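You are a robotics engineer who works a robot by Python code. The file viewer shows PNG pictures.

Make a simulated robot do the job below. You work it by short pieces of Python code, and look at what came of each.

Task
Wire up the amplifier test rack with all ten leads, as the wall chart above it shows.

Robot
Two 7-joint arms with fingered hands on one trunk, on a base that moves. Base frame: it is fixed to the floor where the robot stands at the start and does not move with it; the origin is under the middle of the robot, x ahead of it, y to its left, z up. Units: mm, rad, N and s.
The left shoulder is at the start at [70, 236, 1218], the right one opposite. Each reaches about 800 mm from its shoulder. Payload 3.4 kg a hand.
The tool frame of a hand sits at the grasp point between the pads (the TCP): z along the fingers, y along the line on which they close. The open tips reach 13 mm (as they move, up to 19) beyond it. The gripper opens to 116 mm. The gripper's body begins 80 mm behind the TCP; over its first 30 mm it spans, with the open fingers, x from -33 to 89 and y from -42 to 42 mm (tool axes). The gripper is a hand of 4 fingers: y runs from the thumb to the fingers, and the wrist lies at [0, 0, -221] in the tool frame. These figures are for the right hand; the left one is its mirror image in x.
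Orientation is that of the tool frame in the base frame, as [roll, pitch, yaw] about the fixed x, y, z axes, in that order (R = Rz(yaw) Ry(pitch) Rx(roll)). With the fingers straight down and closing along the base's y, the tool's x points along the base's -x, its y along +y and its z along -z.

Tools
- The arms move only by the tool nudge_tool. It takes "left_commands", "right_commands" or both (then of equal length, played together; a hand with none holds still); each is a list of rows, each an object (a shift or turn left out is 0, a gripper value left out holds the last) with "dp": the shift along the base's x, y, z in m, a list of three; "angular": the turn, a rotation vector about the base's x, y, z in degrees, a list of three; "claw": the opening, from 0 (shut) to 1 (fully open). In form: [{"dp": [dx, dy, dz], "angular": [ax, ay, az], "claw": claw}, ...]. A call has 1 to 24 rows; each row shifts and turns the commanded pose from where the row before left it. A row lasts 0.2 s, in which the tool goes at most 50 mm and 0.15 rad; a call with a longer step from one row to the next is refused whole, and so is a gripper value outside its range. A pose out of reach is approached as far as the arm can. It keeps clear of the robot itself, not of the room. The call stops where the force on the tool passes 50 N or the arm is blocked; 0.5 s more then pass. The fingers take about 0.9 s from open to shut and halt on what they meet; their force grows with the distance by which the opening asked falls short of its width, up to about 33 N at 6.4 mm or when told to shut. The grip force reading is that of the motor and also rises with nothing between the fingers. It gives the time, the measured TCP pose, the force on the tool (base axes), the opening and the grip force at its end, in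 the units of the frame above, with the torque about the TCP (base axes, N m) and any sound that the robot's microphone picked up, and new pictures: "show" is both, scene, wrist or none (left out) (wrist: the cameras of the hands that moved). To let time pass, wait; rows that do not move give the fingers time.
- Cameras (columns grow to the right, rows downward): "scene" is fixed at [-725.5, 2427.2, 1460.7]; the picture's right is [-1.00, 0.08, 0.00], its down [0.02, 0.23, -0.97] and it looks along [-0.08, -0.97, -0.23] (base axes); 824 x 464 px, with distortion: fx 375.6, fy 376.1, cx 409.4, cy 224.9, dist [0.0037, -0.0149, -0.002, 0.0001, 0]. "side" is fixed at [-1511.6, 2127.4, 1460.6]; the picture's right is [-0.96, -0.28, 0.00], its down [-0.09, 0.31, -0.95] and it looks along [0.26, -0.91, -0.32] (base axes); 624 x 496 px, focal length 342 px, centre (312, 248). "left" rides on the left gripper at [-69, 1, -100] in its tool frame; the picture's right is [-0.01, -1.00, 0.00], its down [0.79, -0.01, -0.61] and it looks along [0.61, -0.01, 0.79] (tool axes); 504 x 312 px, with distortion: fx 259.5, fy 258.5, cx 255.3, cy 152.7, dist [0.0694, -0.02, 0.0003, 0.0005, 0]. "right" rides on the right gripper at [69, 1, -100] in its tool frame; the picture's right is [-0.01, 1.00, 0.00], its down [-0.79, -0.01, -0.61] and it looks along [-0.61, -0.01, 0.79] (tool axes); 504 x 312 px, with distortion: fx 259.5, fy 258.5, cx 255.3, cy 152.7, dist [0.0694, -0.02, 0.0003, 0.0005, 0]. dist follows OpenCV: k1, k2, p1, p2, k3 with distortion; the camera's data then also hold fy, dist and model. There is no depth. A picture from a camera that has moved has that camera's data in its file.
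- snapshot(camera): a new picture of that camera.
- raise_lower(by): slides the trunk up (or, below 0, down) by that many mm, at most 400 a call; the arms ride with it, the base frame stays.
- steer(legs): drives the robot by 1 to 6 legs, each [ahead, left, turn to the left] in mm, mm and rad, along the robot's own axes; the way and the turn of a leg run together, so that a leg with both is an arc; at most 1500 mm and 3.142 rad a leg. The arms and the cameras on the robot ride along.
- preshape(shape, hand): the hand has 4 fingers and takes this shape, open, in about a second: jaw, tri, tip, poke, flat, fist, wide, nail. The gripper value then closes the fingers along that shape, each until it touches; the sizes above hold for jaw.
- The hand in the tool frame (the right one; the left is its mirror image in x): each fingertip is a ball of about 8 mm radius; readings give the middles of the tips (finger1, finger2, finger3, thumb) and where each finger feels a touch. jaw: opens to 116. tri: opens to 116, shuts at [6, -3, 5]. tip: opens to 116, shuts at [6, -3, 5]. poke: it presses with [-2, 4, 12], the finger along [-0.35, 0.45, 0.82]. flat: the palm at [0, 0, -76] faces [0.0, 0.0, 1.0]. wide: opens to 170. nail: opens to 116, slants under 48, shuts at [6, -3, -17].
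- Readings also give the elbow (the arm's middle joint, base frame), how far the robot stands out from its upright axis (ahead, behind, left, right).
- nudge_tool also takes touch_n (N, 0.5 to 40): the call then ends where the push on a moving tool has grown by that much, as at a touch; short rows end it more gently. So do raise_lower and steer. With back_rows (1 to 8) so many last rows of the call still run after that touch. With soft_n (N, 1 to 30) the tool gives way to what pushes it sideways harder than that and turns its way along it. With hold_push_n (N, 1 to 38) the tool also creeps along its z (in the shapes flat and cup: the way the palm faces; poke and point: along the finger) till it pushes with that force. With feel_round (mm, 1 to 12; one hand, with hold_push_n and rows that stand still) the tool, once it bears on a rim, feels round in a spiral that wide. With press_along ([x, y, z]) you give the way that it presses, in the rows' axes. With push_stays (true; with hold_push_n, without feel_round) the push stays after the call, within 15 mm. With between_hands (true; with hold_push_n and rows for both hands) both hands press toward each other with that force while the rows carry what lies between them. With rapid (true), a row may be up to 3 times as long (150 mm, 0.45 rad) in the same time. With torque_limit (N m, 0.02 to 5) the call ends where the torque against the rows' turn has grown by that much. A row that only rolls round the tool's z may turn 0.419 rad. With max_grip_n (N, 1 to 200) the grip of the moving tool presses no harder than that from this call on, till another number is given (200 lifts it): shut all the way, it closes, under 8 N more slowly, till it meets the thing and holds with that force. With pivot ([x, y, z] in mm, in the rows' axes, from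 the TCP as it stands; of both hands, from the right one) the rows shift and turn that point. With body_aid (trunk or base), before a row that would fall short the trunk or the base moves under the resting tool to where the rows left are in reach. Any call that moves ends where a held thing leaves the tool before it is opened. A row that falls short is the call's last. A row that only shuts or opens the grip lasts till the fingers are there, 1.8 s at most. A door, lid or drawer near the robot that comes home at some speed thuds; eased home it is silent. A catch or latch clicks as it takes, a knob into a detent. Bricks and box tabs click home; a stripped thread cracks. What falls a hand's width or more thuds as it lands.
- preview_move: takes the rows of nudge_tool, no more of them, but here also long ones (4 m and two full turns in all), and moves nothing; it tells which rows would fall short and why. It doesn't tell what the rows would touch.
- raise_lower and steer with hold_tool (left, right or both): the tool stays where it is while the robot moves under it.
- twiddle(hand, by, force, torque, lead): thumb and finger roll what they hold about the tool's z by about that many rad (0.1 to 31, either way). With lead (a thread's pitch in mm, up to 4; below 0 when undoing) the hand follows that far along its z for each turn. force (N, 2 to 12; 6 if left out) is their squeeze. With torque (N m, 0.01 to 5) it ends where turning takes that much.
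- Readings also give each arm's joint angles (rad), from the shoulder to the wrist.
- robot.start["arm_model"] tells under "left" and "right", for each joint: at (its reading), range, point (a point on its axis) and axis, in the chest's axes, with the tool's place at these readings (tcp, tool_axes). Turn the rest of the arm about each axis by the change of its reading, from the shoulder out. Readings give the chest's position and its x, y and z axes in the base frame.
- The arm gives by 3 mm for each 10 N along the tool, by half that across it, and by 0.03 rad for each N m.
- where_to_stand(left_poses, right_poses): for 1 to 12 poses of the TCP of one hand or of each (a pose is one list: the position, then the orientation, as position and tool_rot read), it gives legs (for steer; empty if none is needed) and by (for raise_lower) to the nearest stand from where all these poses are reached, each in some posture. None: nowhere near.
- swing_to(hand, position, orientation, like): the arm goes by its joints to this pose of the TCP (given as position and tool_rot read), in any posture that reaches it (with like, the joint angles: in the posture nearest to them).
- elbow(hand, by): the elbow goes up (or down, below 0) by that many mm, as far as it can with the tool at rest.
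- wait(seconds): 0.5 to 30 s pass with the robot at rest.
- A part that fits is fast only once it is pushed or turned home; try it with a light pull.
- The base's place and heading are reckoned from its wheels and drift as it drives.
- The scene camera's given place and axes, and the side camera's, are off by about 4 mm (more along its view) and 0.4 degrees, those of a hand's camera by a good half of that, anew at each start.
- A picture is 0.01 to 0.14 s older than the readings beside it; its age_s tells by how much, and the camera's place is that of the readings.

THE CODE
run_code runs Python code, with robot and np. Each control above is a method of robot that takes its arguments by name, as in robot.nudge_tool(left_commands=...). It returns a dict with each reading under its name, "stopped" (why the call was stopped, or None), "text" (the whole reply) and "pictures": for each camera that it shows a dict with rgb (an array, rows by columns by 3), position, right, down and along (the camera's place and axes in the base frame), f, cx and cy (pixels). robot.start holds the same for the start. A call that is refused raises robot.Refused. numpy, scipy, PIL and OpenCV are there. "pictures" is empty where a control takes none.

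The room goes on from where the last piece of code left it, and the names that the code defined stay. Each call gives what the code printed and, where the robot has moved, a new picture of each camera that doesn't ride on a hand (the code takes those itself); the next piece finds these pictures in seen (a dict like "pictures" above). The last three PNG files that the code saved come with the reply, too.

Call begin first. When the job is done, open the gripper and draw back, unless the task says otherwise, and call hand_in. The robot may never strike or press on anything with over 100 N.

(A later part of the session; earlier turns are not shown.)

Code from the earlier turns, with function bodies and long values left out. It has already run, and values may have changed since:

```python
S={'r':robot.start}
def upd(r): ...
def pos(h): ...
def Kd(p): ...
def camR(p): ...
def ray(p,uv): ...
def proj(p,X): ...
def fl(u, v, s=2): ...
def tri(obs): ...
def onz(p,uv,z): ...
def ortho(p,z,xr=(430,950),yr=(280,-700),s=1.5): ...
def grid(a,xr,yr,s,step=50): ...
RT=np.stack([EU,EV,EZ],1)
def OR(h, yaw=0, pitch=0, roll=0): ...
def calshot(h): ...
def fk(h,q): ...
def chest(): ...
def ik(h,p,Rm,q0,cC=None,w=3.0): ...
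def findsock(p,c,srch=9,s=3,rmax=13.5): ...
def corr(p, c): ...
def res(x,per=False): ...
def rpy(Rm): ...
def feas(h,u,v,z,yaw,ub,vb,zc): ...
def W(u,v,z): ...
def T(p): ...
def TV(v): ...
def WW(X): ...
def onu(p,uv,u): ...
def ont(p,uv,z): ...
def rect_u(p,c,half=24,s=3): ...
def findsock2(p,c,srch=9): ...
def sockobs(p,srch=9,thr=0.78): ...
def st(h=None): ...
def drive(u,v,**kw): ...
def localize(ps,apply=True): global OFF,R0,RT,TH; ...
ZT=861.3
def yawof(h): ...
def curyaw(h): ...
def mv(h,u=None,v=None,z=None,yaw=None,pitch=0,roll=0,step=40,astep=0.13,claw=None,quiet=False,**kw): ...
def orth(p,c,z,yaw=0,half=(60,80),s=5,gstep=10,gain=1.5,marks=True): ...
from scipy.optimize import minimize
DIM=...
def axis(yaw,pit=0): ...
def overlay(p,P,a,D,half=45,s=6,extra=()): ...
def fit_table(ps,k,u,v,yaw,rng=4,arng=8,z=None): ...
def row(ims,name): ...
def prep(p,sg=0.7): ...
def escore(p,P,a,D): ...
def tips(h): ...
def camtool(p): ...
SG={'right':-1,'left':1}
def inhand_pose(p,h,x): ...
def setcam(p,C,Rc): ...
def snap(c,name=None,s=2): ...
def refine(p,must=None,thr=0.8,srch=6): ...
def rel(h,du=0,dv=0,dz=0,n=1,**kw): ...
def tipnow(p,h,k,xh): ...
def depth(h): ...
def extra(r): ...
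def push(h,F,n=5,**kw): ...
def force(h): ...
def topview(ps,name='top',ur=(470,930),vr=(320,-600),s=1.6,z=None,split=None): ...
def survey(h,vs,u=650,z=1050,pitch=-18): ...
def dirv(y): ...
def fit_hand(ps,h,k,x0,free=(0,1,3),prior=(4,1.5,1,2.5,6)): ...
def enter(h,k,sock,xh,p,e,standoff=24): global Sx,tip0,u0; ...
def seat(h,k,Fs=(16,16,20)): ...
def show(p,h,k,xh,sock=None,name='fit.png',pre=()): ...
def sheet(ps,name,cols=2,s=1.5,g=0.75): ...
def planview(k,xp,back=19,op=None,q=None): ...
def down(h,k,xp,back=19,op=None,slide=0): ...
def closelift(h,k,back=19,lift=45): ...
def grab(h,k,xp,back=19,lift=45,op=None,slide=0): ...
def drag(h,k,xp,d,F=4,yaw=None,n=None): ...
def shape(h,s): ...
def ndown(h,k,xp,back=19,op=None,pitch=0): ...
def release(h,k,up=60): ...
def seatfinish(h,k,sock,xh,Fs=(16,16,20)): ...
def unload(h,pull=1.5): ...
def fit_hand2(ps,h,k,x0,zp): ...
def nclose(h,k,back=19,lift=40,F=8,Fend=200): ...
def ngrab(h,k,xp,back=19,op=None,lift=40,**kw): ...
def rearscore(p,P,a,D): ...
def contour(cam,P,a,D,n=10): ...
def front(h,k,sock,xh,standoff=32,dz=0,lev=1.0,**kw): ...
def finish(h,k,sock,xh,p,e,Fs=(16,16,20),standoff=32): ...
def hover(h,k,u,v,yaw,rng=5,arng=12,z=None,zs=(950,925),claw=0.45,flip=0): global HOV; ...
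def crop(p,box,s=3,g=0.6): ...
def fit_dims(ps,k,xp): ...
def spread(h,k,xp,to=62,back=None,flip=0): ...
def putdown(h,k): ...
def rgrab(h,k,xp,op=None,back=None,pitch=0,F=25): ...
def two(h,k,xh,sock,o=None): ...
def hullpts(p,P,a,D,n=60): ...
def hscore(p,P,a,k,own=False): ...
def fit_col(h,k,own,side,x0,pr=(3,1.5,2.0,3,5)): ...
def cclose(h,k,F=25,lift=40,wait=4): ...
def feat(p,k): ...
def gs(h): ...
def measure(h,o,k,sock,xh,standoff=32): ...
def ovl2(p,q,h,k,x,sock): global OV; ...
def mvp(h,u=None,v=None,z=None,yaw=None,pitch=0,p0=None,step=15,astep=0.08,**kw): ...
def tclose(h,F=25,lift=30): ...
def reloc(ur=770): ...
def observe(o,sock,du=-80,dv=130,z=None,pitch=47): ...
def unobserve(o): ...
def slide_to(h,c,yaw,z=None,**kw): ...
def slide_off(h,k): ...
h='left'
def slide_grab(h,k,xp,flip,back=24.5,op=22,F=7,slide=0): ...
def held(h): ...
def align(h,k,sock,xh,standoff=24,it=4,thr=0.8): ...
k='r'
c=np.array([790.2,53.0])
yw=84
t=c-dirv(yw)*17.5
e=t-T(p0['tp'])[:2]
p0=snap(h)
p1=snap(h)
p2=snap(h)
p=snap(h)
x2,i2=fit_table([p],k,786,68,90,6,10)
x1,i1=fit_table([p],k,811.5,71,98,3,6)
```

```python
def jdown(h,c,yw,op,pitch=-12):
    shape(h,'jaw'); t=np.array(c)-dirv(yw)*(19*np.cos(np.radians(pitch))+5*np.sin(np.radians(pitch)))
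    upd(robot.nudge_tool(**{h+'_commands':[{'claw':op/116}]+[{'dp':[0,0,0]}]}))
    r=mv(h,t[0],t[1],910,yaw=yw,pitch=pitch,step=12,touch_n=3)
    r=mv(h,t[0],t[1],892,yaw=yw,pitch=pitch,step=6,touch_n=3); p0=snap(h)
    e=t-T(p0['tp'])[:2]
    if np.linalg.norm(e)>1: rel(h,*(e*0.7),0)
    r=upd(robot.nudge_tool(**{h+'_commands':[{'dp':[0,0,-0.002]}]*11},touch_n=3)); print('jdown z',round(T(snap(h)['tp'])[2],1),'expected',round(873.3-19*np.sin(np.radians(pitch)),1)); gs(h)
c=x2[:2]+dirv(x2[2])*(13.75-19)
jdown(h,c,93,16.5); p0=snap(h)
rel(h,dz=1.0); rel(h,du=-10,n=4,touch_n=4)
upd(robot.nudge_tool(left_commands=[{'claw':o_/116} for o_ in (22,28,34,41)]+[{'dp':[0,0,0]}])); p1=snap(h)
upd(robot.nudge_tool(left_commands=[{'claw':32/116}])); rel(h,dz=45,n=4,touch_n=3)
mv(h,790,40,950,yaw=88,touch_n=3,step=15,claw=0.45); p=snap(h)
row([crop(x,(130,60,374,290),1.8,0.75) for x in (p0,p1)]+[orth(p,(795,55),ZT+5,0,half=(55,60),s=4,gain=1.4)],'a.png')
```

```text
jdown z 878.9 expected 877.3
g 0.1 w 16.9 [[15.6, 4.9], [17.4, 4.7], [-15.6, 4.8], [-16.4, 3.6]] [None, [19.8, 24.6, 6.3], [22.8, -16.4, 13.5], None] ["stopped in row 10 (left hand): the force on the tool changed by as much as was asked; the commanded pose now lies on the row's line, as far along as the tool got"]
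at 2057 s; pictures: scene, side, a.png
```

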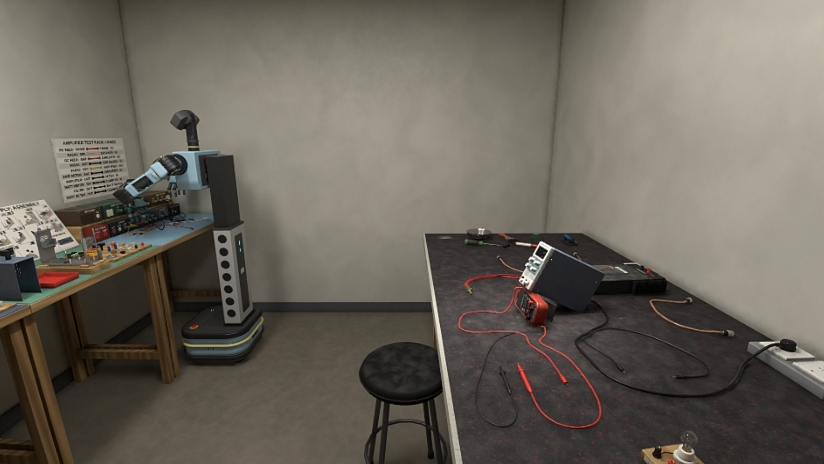

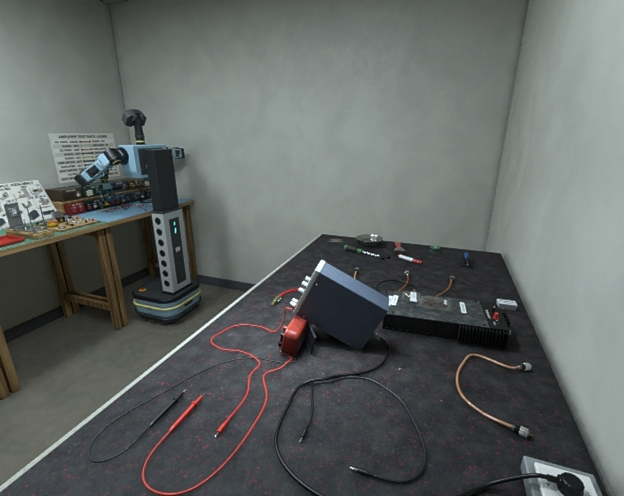

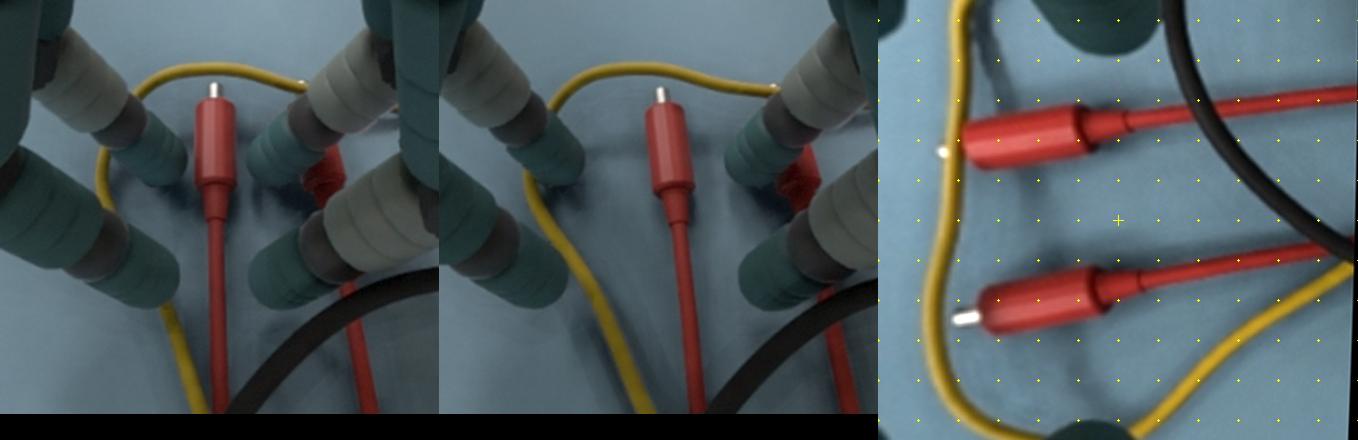

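```python
xp=hover(h,k,776,72,101,rng=4,arng=8)
pre=[HOV[0],planview(k,xp,back=21,op=19)]
shape(h,'nail'); ndown(h,k,xp,back=21,op=19,pitch=-10); p0=snap(h); gs(h)
row(pre+[crop(p0,(130,60,374,260),2,0.75)],'a.png')
```

```text
plug centre [775.3  70.6 101.9] score 5.24
plug centre [774.6  69.9 101.9] score 6.2
ndown: err [ 0.7 -0.2] z 854.6 touch
tips [[-18.6, 16.6, -17.6], [19.3, 17.3, -18.8], [18.8, -18.3, -18.1], [-18.9, -17.8, -17.2]] [('left_touch', [None, [23.1, 15.1, -7.1], [23.0, -14.8, -7.7], None])]
g 0.1 w 19.0 [[16.6, -17.6], [17.3, -18.8], [-18.3, -18.1], [-17.8, -17.2]] [None, [23.1, 15.1, -7.1], [23.0, -14.8, -7.7], None] ["stopped in row 8 (left hand): the force on the tool changed by as much as was asked; the commanded pose now lies on the row's line, as far along as the tool got"]
at 2069 s; pictures: scene, side, a.png
```

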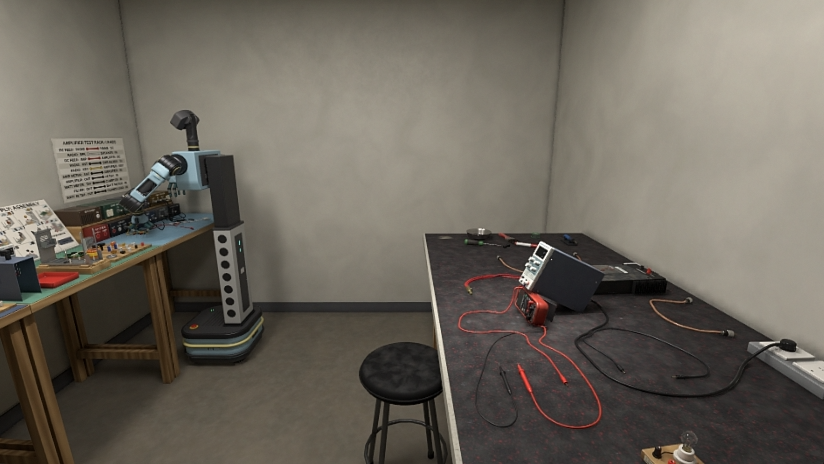

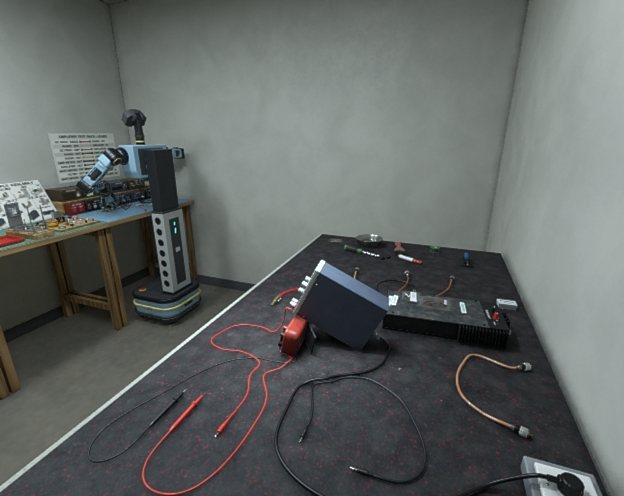

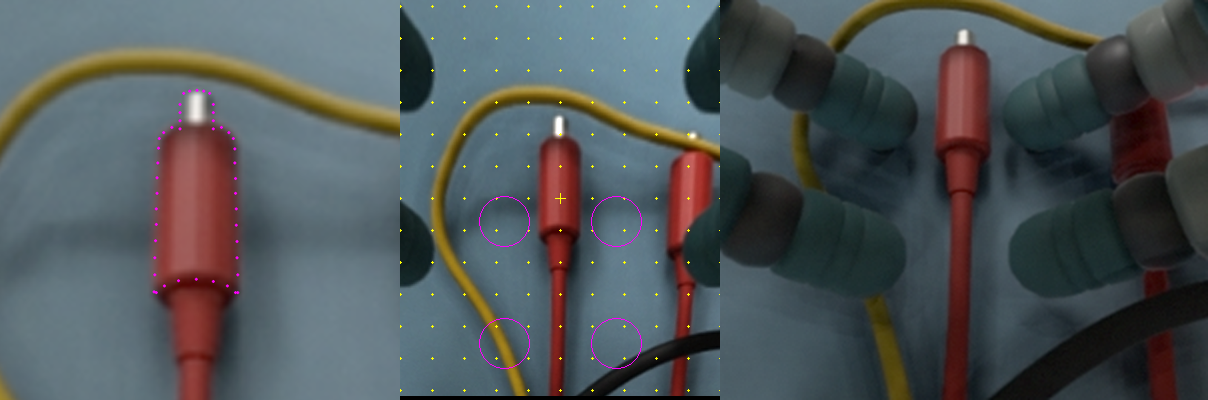

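```python
def sclose(h,F=15):
    upd(robot.nudge_tool(**{h+'_commands':[{'claw':0}]+[{'dp':[0,0,0]}]*7},max_grip_n=10,hold_push_n=3.5)); print('z',round(T(pos(h))[2],1)); gs(h); q0=snap(h)
    upd(robot.nudge_tool(**{h+'_commands':[{'claw':0}]+[{'dp':[0,0,0]}]*2},max_grip_n=F,hold_push_n=3.5)); gs(h); return q0
q0=sclose(h,15)
rel(h,dz=5,n=2); rel(h,du=1,dv=-7,n=2,touch_n=3); rel(h,dz=40,n=6,touch_n=3); gs(h); q1=snap(h)
row([crop(q0,(130,60,374,260),2,0.75),crop(q1,(0,0,504,312),1.7,0.75)],'a.png')
```

```text
z 855.6
g 10.1 w 1.1 [[6.3, -18.7], [12.0, -17.8], [-11.3, -18.6], [-4.4, -19.0]] [None, [18.9, 7.0, -15.6], [18.9, -5.3, -16.4], None] []
g 15.0 w 1.3 [[6.3, -18.7], [12.0, -17.8], [-9.8, -17.5], [-4.4, -19.0]] [None, [19.3, 6.2, -17.3], [18.6, -4.6, -16.8], None] []
g 15.1 w 0.6 [[4.9, -19.1], [10.8, -18.1], [-11.0, -18.0], [-4.4, -19.0]] [None, [19.1, 6.0, -15.9], [19.6, -6.1, -15.9], None] []
at 2076 s; pictures: scene, side, a.png
```

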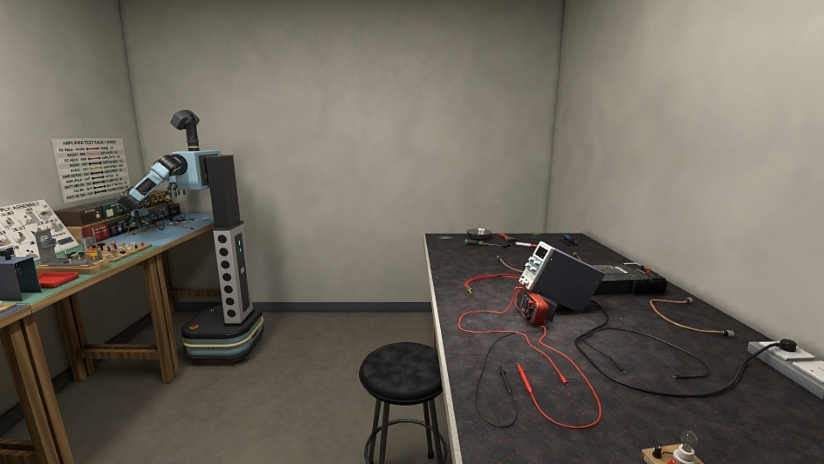

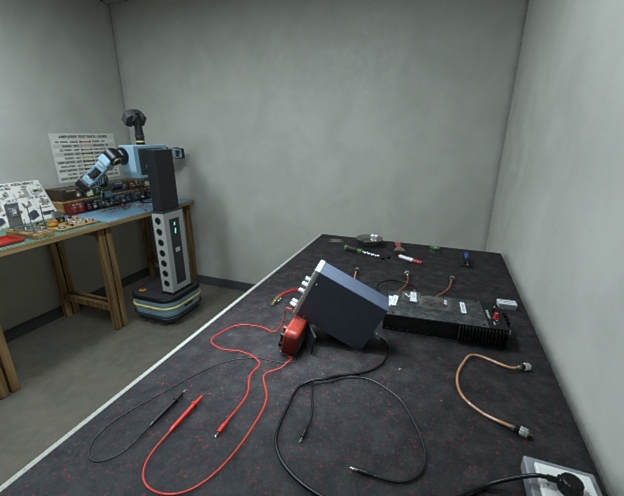

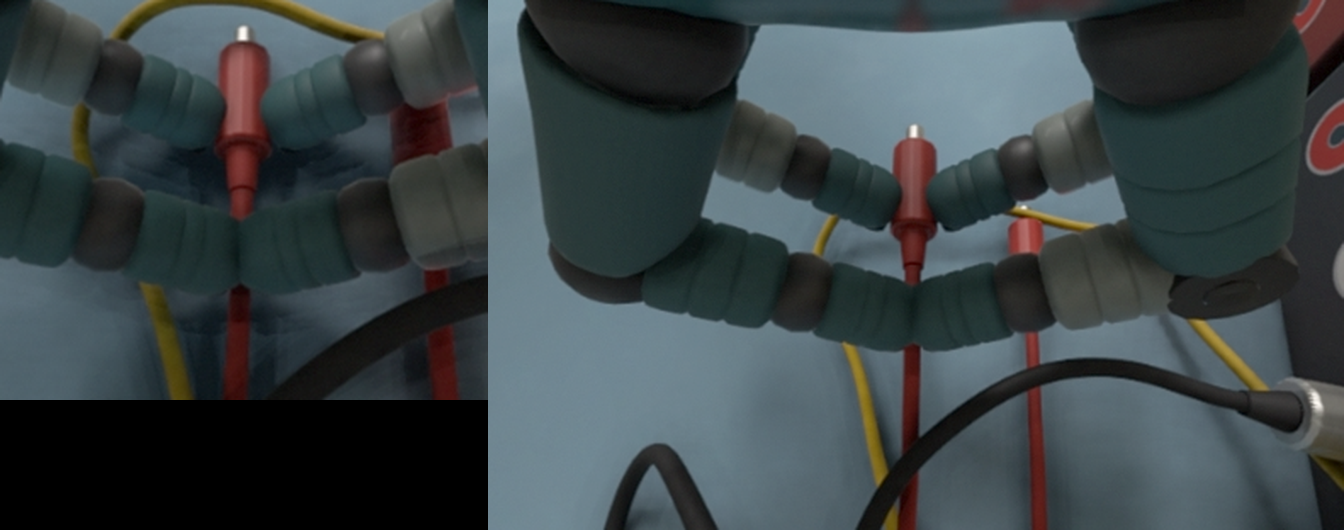

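```python
sock='R_DC'
mvp(h,740,130,905,yaw=110,pitch=-10,touch_n=3); gs(h)
mvp(h,660,190,900,yaw=118,pitch=-10,touch_n=3); gs(h); p0=snap(h)
mvp(h,750,175,905,yaw=20,pitch=-10,touch_n=3); gs(h)
xh=np.array([38.5,0,-19.0,0,8.0])
mvp(h,800,125,900,yaw=0,pitch=-6,touch_n=3)
front(h,k,sock,xh,lev=0.75,touch_n=3,standoff=35); gs(h)
p,e=align(h,k,sock,xh,standoff=35)
o='right'; observe(o,sock,dv=135,du=-80,z=965,pitch=42)
p,s1=refine(snap(h),sock,thr=0.7); q,s2=refine(snap(o),thr=0.72); print(s1,s2)
ovl2(p,q,h,k,xh,sock); sheet([p,q],'b.png')
```

```text
g 14.8 w 0.0 [[6.1, -18.6], [6.1, -19.2], [-4.5, -20.3], [-5.5, -18.2]] None []
g 15.0 w 0.0 [[6.1, -18.6], [6.1, -19.2], [-4.5, -20.3], [-5.5, -18.2]] None []
g 15.0 w 0.0 [[6.1, -18.6], [6.1, -19.2], [-4.5, -20.3], [-5.5, -18.2]] None []
g 14.9 w 0.0 [[6.1, -18.6], [6.1, -19.2], [-4.5, -20.3], [-5.5, -18.2]] None []
refine: not seen R_DC []
align [-0.6 -0.8 -0.5] axis [-0.3  1.9] [] | refine: not seen R_DC []
align [ 0.4  0.4 -0.2] axis [-0.4  2.1] [] | 
right T [823.5 -13.4 965.5] elb [ 619. -391. 1168.] F [ 0.5 -0.2  0.1] w 81.1 g 0.1 q [ 0.92  0.68 -1.26  1.67  1.58 -0.93 -2.4 ]
t 2105.3 stop None chest z 1300.4
refine: not seen R_DC []
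[] ['R_SPK']
at 2105 s; pictures: scene, side, a.png, b.png
```

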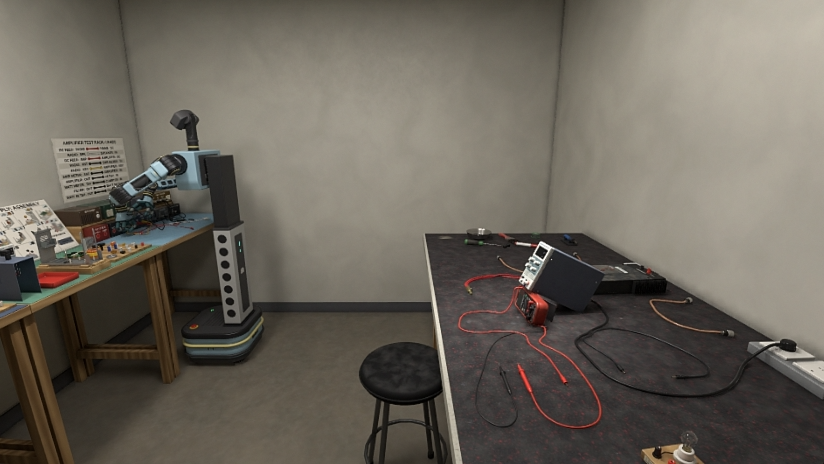

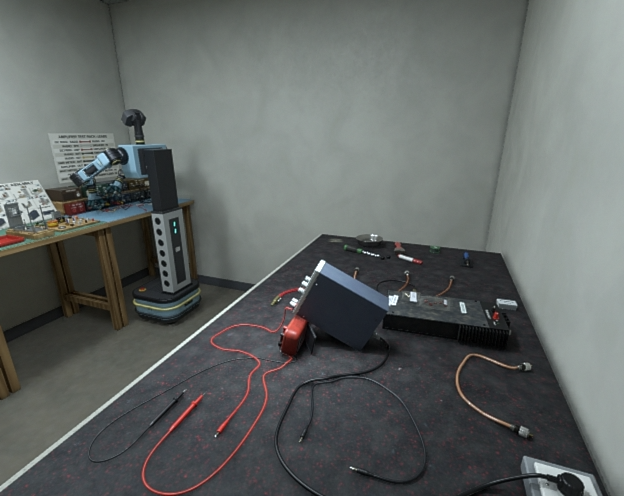

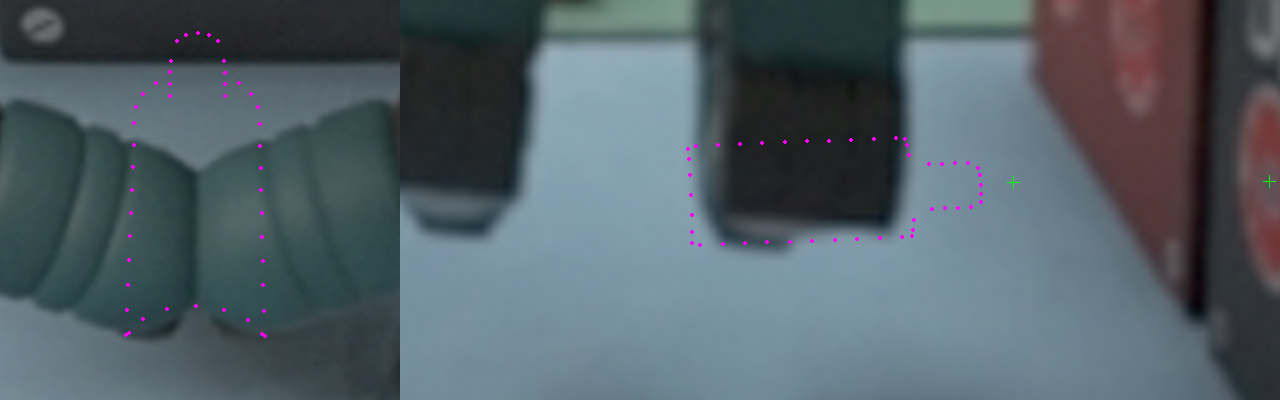

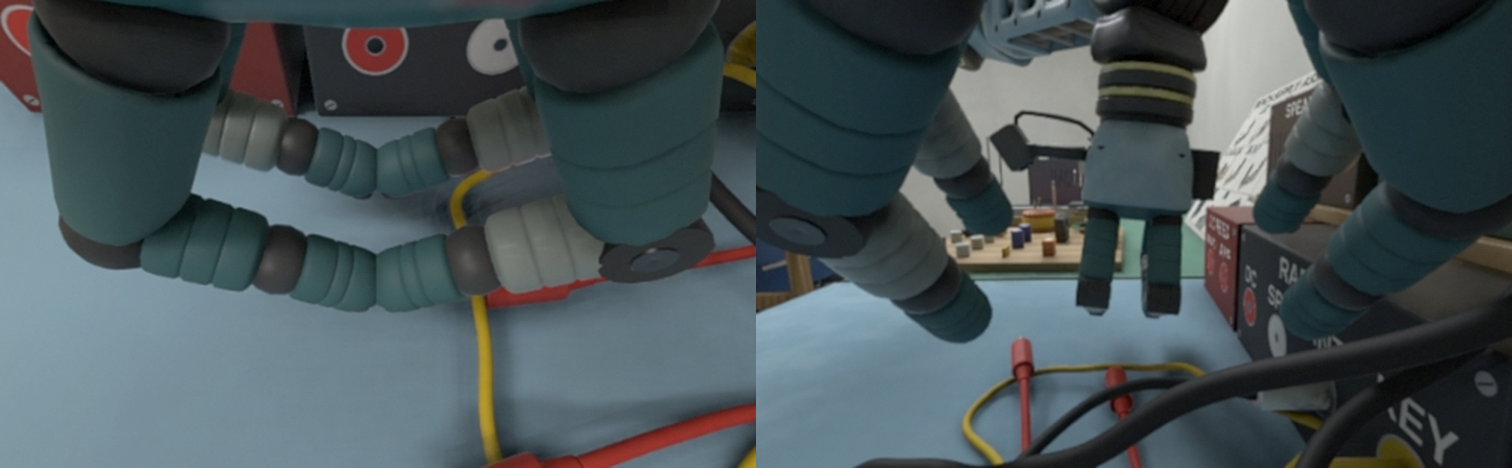

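```python
unobserve(o)
upd(robot.nudge_tool(left_commands=[{'claw':0.45}],max_grip_n=200))
mv(h,790,110,960,yaw=0); mv(h,770,85,965,yaw=95); p=snap(h)
row([orth(p,(785,90),ZT+7,0,half=(55,60),s=5,gain=1.4),crop(p,(0,0,504,312),1.5,0.75)],'a.png')
```

```text
at 2116 s; pictures: scene, side, a.png
```

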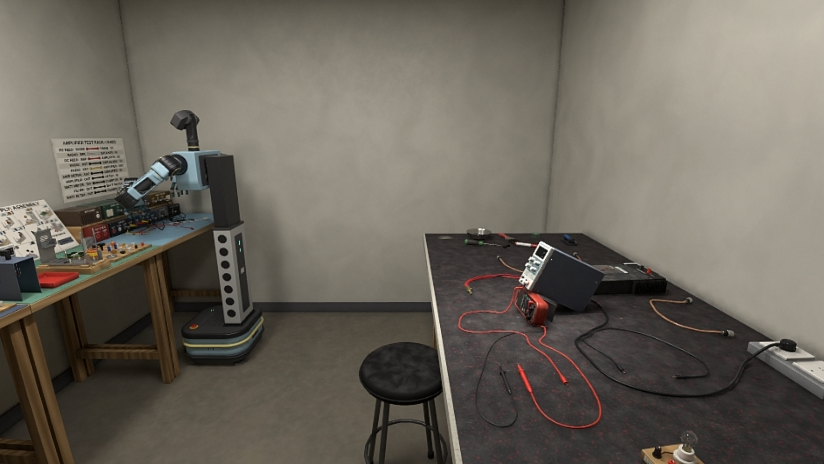

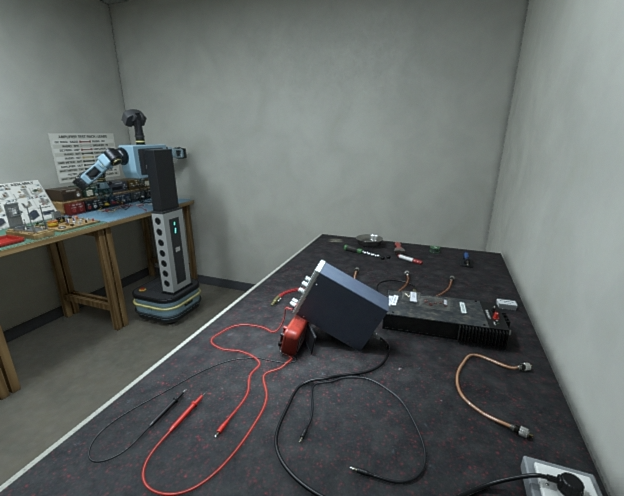

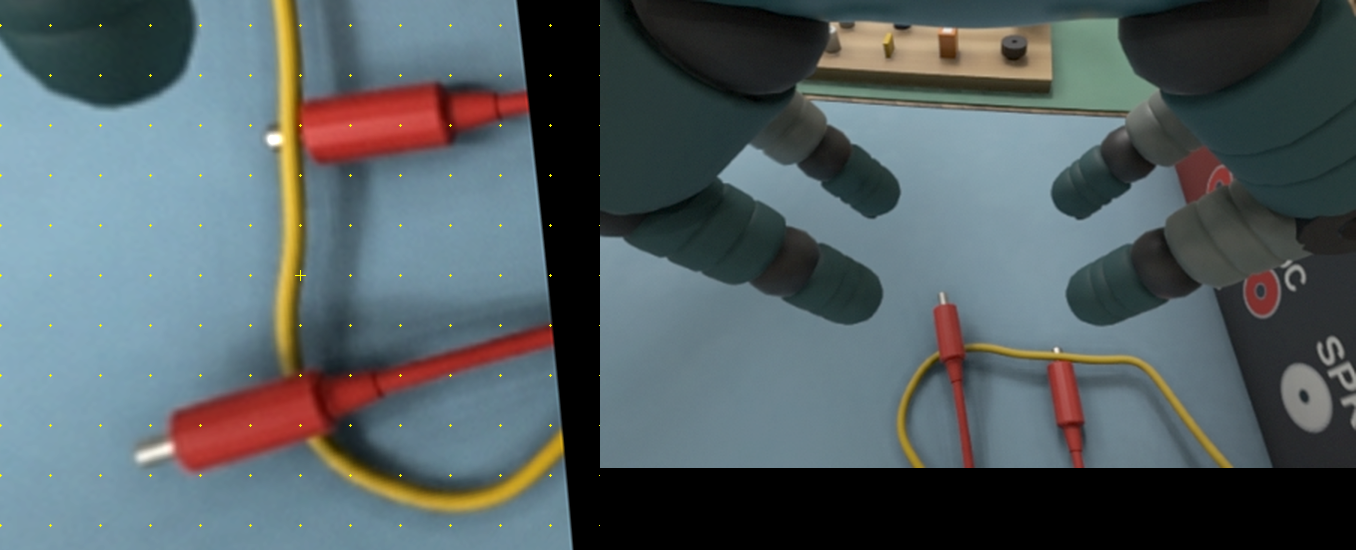

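```python
xp=hover(h,k,756,100,107,rng=4,arng=8,z=ZT+9)
pre=[HOV[0],planview(k,xp,back=14,op=20)]
shape(h,'nail'); ndown(h,k,xp,back=14,op=20,pitch=-10); p0=snap(h); gs(h)
row(pre+[crop(p0,(130,60,374,260),2,0.75)],'a.png')
```

```text
plug centre [754.9 100.7 109.9] score 5.16
plug centre [755.6  99.8 108.7] score 5.16
ndown: err [ 0.5 -0.9] z 855.3 touch
tips [[-19.3, 19.0, -18.0], [20.0, 18.1, -17.7], [19.4, -17.8, -17.7], [-18.7, -17.5, -17.5]] [('left_touch', [None, [23.0, 15.4, -9.3], [22.5, -15.8, -9.2], None])]
g 0.0 w 20.1 [[19.0, -18.0], [18.1, -17.7], [-17.8, -17.7], [-17.5, -17.5]] [None, [23.0, 15.4, -9.3], [22.5, -15.8, -9.2], None] ["stopped in row 7 (left hand): the force on the tool changed by as much as was asked; the commanded pose now lies on the row's line, as far along as the tool got"]
at 2126 s; pictures: scene, side, a.png
```

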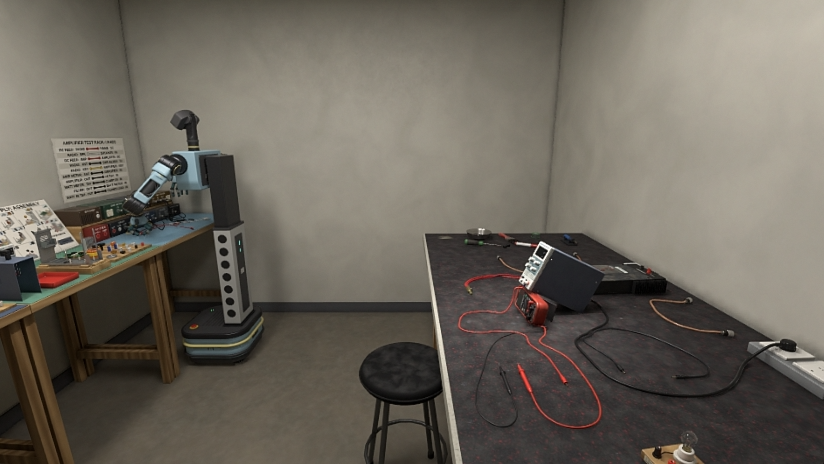

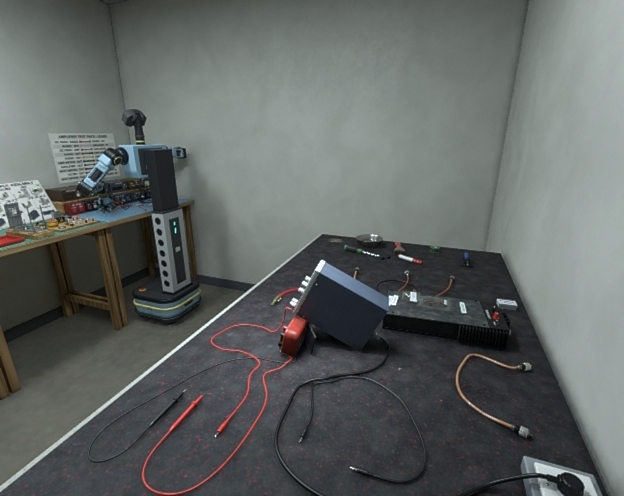

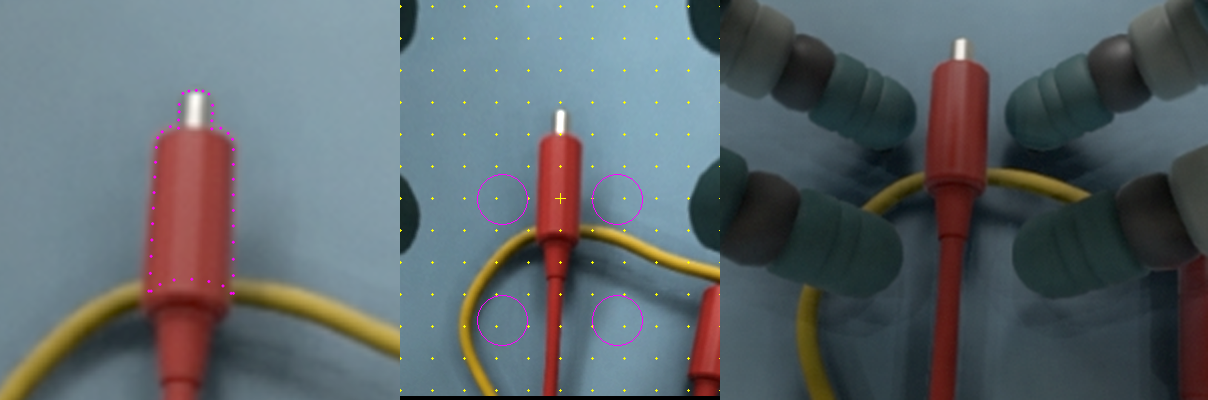

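```python
def fit3d(ps,k,x0,zs=(6,10,14,18,22),pits=(-15,-5,5,15)):
    D=DIM[k]
    def pose(x):
        a=RT@np.array([np.cos(np.radians(x[3]))*np.cos(np.radians(x[4])),np.sin(np.radians(x[3]))*np.cos(np.radians(x[4])),np.sin(np.radians(x[4]))])
        return W(x[0],x[1],x[2])+a*D['L']/2,a
    def f(x): return -np.mean([escore(p,*pose(x),D) for p in ps])
    C=T(ps[0]['position']); X0=np.array([x0[0],x0[1],x0[3]]); c=[]
    for z in zs:
        X=C+(X0-C)*(ZT+z-C[2])/(X0[2]-C[2])
        for pt in pits:
            for d in (-2,0,2):
                x=np.r_[X[:2]+dirv(x0[2])*d,X[2],x0[2],pt]; c.append((f(x),tuple(x)))
    c.sort(); best=None
    for _,x in c[:5]:
        x=np.array(x); s=minimize(f,x,method='Nelder-Mead',options=dict(initial_simplex=x+np.r_[np.zeros((1,5)),np.diag([1,1,1.5,2,3.])],xatol=.05,fatol=1e-3,maxfev=500))
        if best is None or s.fun<best.fun: best=s
    x=best.x; print('3d',np.round(x,1),'height',round(x[2]-ZT,1),'score',round(-best.fun,2))
    return x,[overlay(p,*pose(x),D,half=45,s=4) for p in ps]
mv('right',760,-120,1000,yaw=60,pitch=25,claw=0.8); q=snap('right')
x3,ims=fit3d([HOV[2],p0],k,[*xp,ZT+9]); row(ims+[crop(q,(130,60,374,260),2,0.7)],'a.png')
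print(T(p0['tp']+p0['tR']@np.array([19,0,-18.])))
```

```text
3d [756.9  92.9 880.  106.9  -2.1] height 18.7 score 6.44
[754.118 103.421 869.699]
at 2128 s; pictures: scene, side, a.png
```

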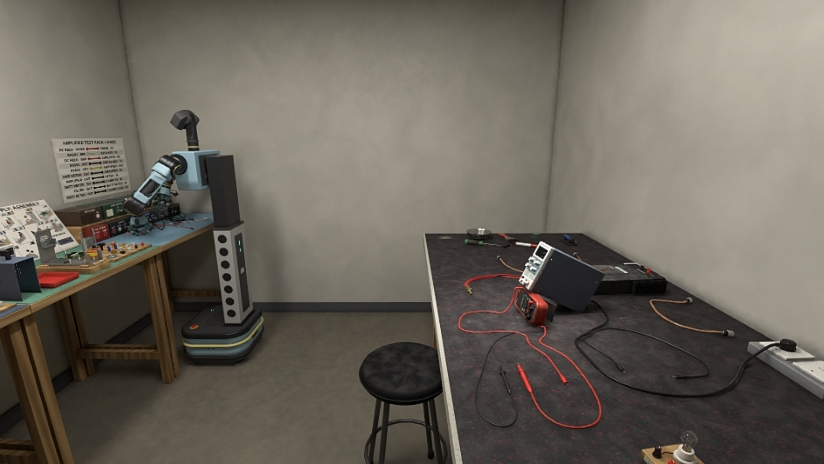

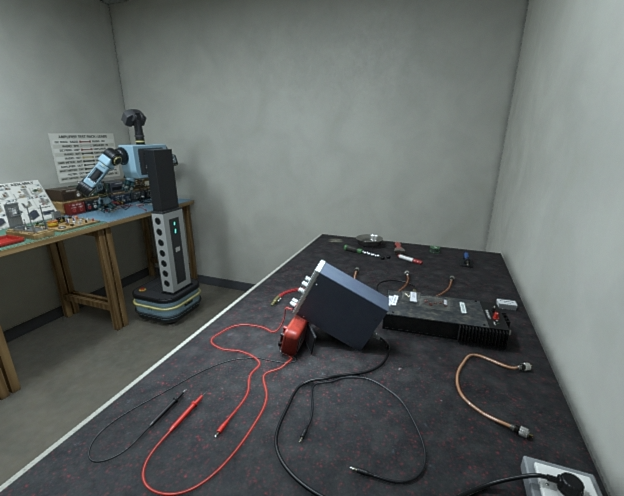

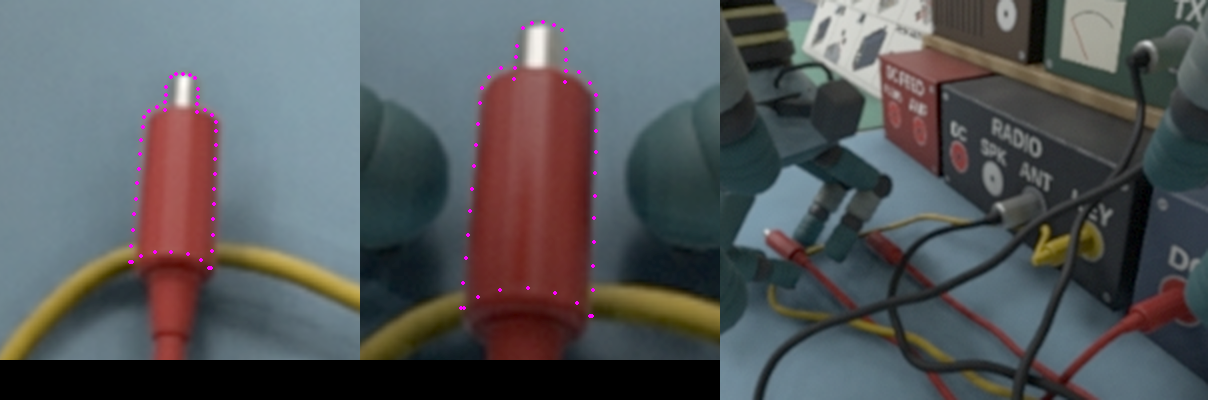

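```python
for px in [(915,181),(957,176),(1000,177)]:
    uv=np.array([504-(130+(px[0]-720)/2)-.5,312-(60+px[1]/2)-.5]); Y=ont(p0,uv,ZT+10.5); print(np.round(Y,1),'behind front',round(13.75-(Y[:2]-x3[:2])@dirv(x3[3]),1))
```

```text
[750.8  82.9 871.8] behind front 21.6
[758.7  86.9 871.8] behind front 20.0
[767.3  89.7 871.8] behind front 19.8
at 2128 s; pictures: none, as the robot has not moved
```

```python
mv('right',740,-280,1060,yaw=0)
def pad_to(h,P,yaw,pitch,zt=-18.3,**kw):
    Rm=OR(h,yaw,pitch); t=np.array(P)-TV(Rm@np.array([SG[h]*19,0,zt]))
    r=mv(h,*t,yaw=yaw,pitch=pitch,step=5,touch_n=3,**kw)
    e=t-np.mean([T(snap(h)['tp']) for i in range(2)],0)
    if np.linalg.norm(e)>0.8: rel(h,*(e*0.8),touch_n=3)
    print('pad err',np.round(t-T(snap(h)['tp']),1)); return r
P=np.r_[x3[:2]+dirv(x3[3])*(13.75-13),x3[2]-0.7]
rel(h,dz=P[2]-869.7,n=3,touch_n=3)
pad_to(h,P,x3[3],-11); p1=snap(h)
x3b,ims=fit3d([HOV[2],p1],k,[x3[0],x3[1],x3[3],x3[2]],zs=(16,19,22),pits=(-5,0,5))
row(ims+[crop(p1,(130,60,374,260),2,0.75)],'a.png')
```

```text
pad err [ 0.1 -0.3 -0.6]
3d [757.2  92.3 881.7 106.4  -2.2] height 20.4 score 6.47
at 2133 s; pictures: scene, side, a.png
```

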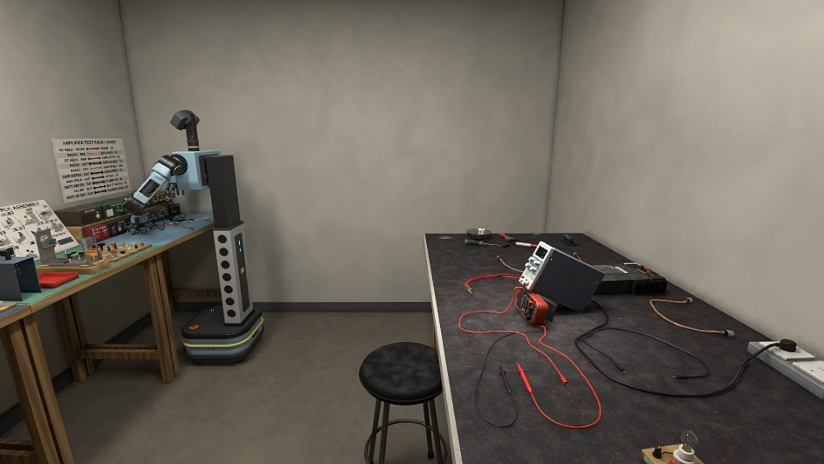

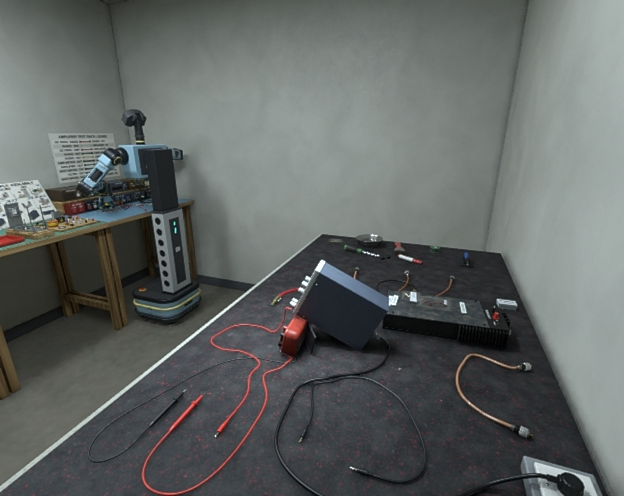

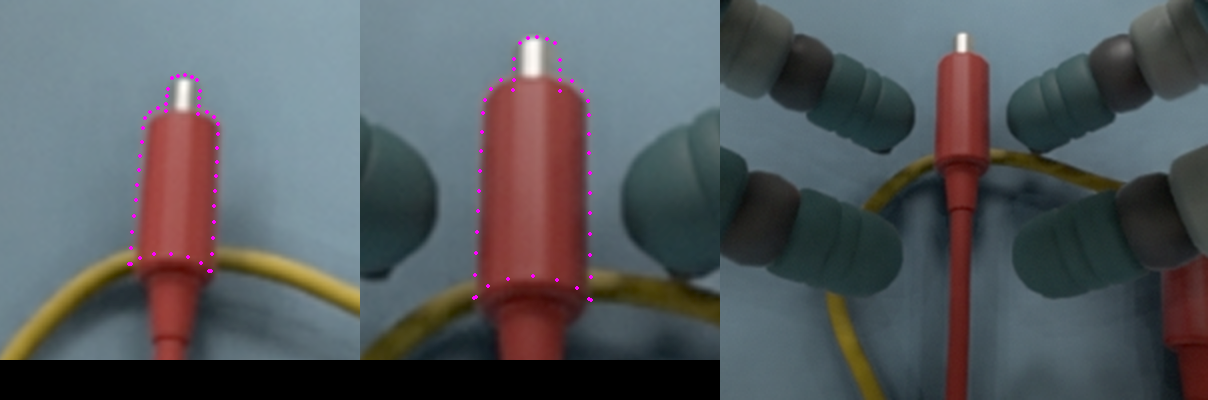

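```python
def tz(h,n=4):
    a=[]
    for i in range(n):
        r=upd(robot.wait(seconds=0.5)); tc=r.get(h+'_touch')
        if tc and tc[1] and tc[2]: a.append([tc[1],tc[2],r[h+'_fingertips'][1],r[h+'_fingertips'][2]])
    if not a: print('NO TOUCH'); return None
    a=np.mean(a,0); print('touch',np.round(a[:2],1).tolist(),'tips',np.round(a[2:,1:],1).tolist(),'g',r[h+'_grip_force']); return a
upd(robot.nudge_tool(left_commands=[{'claw':0}]+[{'dp':[0,0,0]}]*3,max_grip_n=10)); tz(h); q0=snap(h)
upd(robot.nudge_tool(left_commands=[{'claw':0}],max_grip_n=18)); tz(h); q1=snap(h)
rel(h,dz=10,n=3,touch_n=3); tz(h); q2=snap(h)
row([crop(x,(160,60,344,230),2.6,0.75) for x in (q0,q1,q2)],'a.png')
```

```text
touch [[19.2, 5.0, -15.0], [19.1, -4.0, -14.7]] tips [[10.9, -17.0], [-9.0, -17.2]] g 9.4
touch [[20.0, 6.0, -10.2], [19.1, -5.3, -10.5]] tips [[8.8, -18.5], [-8.2, -18.2]] g 18.0
touch [[19.8, 7.2, -10.2], [19.9, -5.2, -11.2]] tips [[9.0, -17.9], [-8.4, -18.5]] g 17.8
at 2143 s; pictures: scene, side, a.png
```

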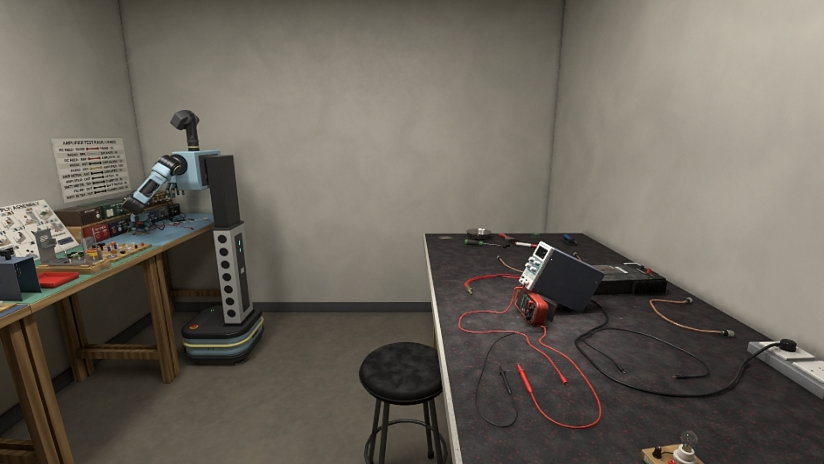

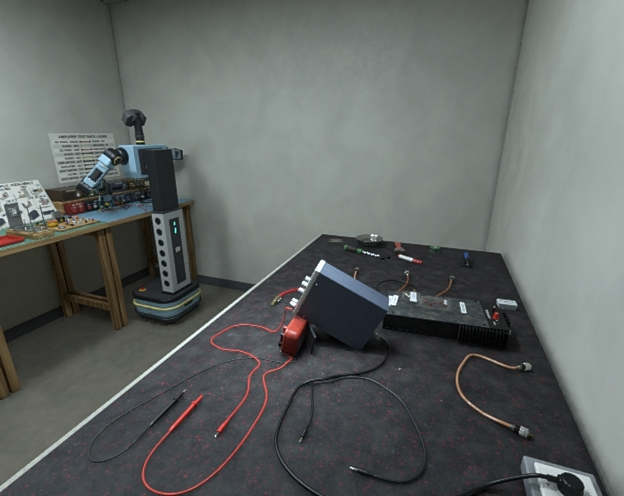

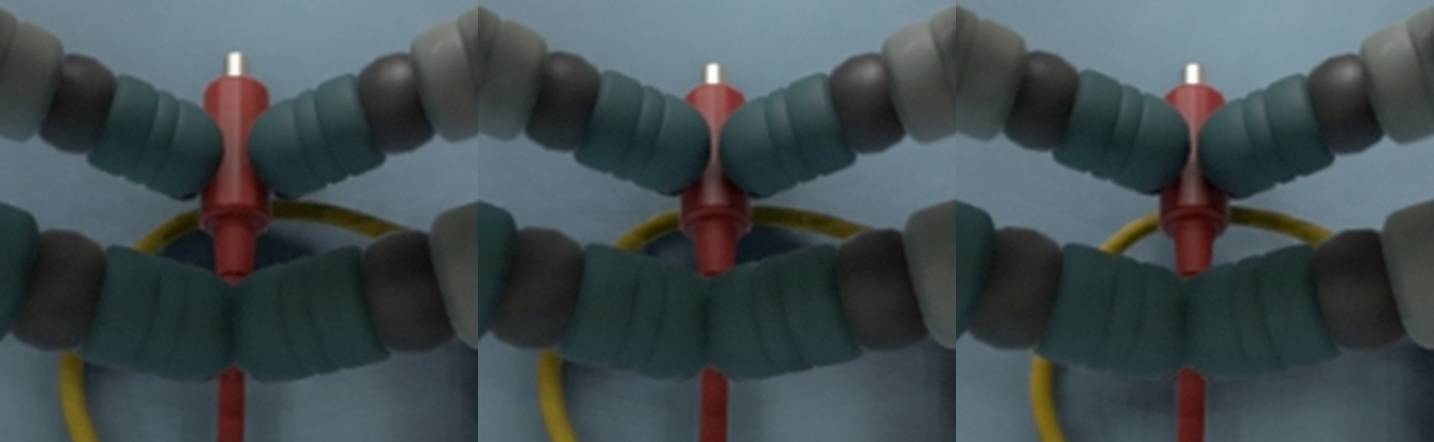

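```python
upd(robot.nudge_tool(left_commands=[{'claw':0}],max_grip_n=25)); tz(h,2)
def carry(h,pts,pitch,**kw):
    for u,v,z,yw in pts:
        r=mvp(h,u,v,z,yaw=yw,pitch=pitch,touch_n=3,**kw)
        tc=S['r'].get(h+'_touch'); print((u,v,z,yw),tc and tc[1:3],np.round(TV(S['r'][h+'_wrist_force']),1))
        if not held(h) or r['stopped']: print('ABORT'); return False
    return True
ok=carry(h,[(745,120,878,110),(715,165,871,116),(680,205,871,118),(740,195,871,60),(785,150,873,15)],-11)
p=snap(h); mv('right',760,-140,1040,yaw=70,pitch=15,claw=1); q=snap('right'); sheet([p,q],'a.png')
```

```text
touch [[20.0, 6.9, -8.8], [20.4, -3.8, -11.9]] tips [[10.0, -17.1], [-6.1, -20.2]] g 24.7
(745, 120, 878, 110) [[21.1, 6.7, -8.5], [19.7, -4.6, -12.4]] [ 0.1 -0.2 -0.6]
(715, 165, 871, 116) [[19.8, 7.5, -9.1], [19.0, -4.3, -12.0]] [ 0.1 -0.2 -0.9]
(680, 205, 871, 118) [[20.5, 6.8, -8.4], [19.5, -4.0, -12.0]] [-0.2 -0.4 -0.6]
(740, 195, 871, 60) [[20.2, 7.3, -9.4], [20.4, -3.6, -11.4]] [0.3 0.4 0.3]
(785, 150, 873, 15) [[20.8, 6.8, -9.2], [19.7, -3.2, -12.1]] [-0.2  0.6 -0.8]
at 2162 s; pictures: scene, side, a.png
```

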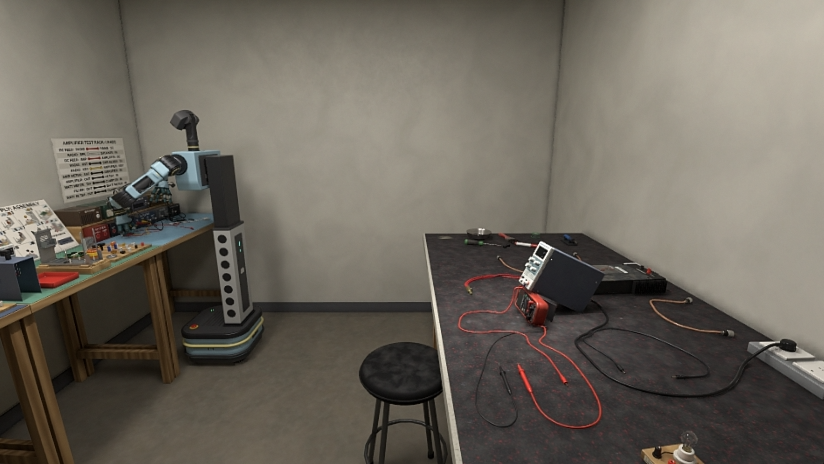

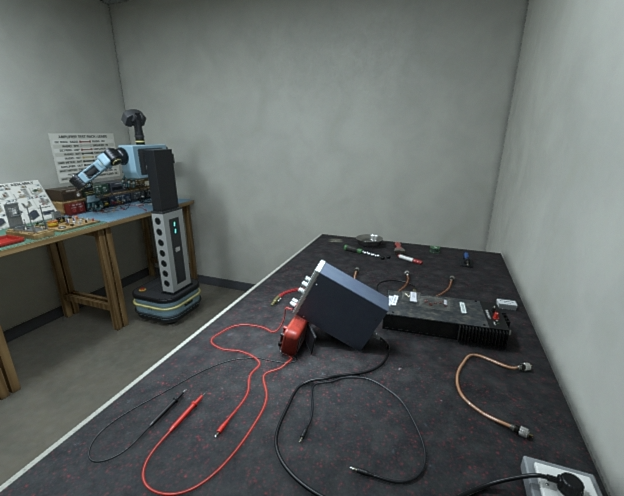

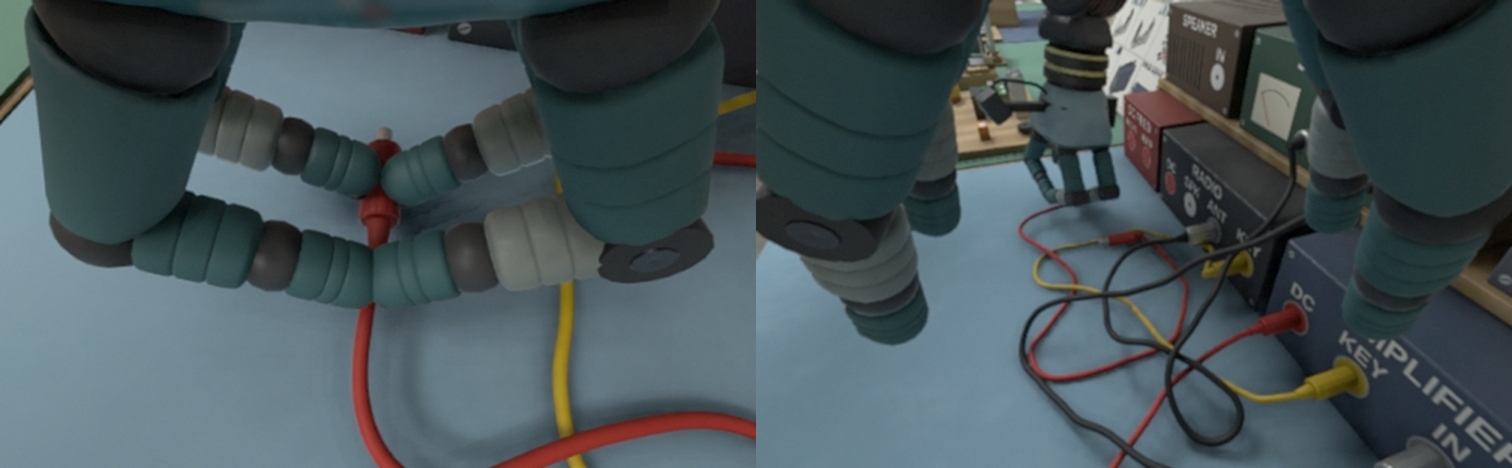

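```python
xh=np.array([35.5,1.8,-11.5,3,3.0])
ok=carry(h,[(805,128,887,0)],-5)
front(h,k,sock,xh,lev=0.75,touch_n=3,standoff=36); gs(h)
p,e=align(h,k,sock,xh,standoff=36)
o='right'; observe(o,sock,dv=125,du=-80,z=955,pitch=45)
p,s1=refine(snap(h),sock,thr=0.7); q,s2=refine(snap(o),thr=0.72); print(s1,s2)
ovl2(p,q,h,k,xh,sock); sheet([p,q],'b.png')
```

```text
(805, 128, 887, 0) [[19.3, 6.5, -9.2], [20.2, -3.7, -11.8]] [0.9 0.6 0.2]
g 24.9 w 0.0 [[5.5, -20.0], [10.8, -15.7], [-6.8, -20.8], [-5.1, -20.1]] [None, [20.0, 7.4, -9.1], [20.1, -2.2, -12.0], None] []
align [ 0.1  0.5 -0.8] axis [-0.2  0.5] ['R_DC'] | align [ 0.   0.4 -0.4] axis [-0.2  0.6] ['R_DC'] | align [-0.3 -0.1  0.3] axis [-0.3  0.6] ['R_DC'] | 
right T [824.2  -3.8 955.4] elb [ 615. -384. 1150.] F [ 0.2  0.3 -0.7] w 81.3 g 0.1 q [ 0.84  0.65 -1.21  1.64  1.58 -0.92 -2.44]
t 2172.7 stop None chest z 1299.4
refine: not seen None []
['R_DC'] []
at 2173 s; pictures: scene, side, a.png, b.png
```

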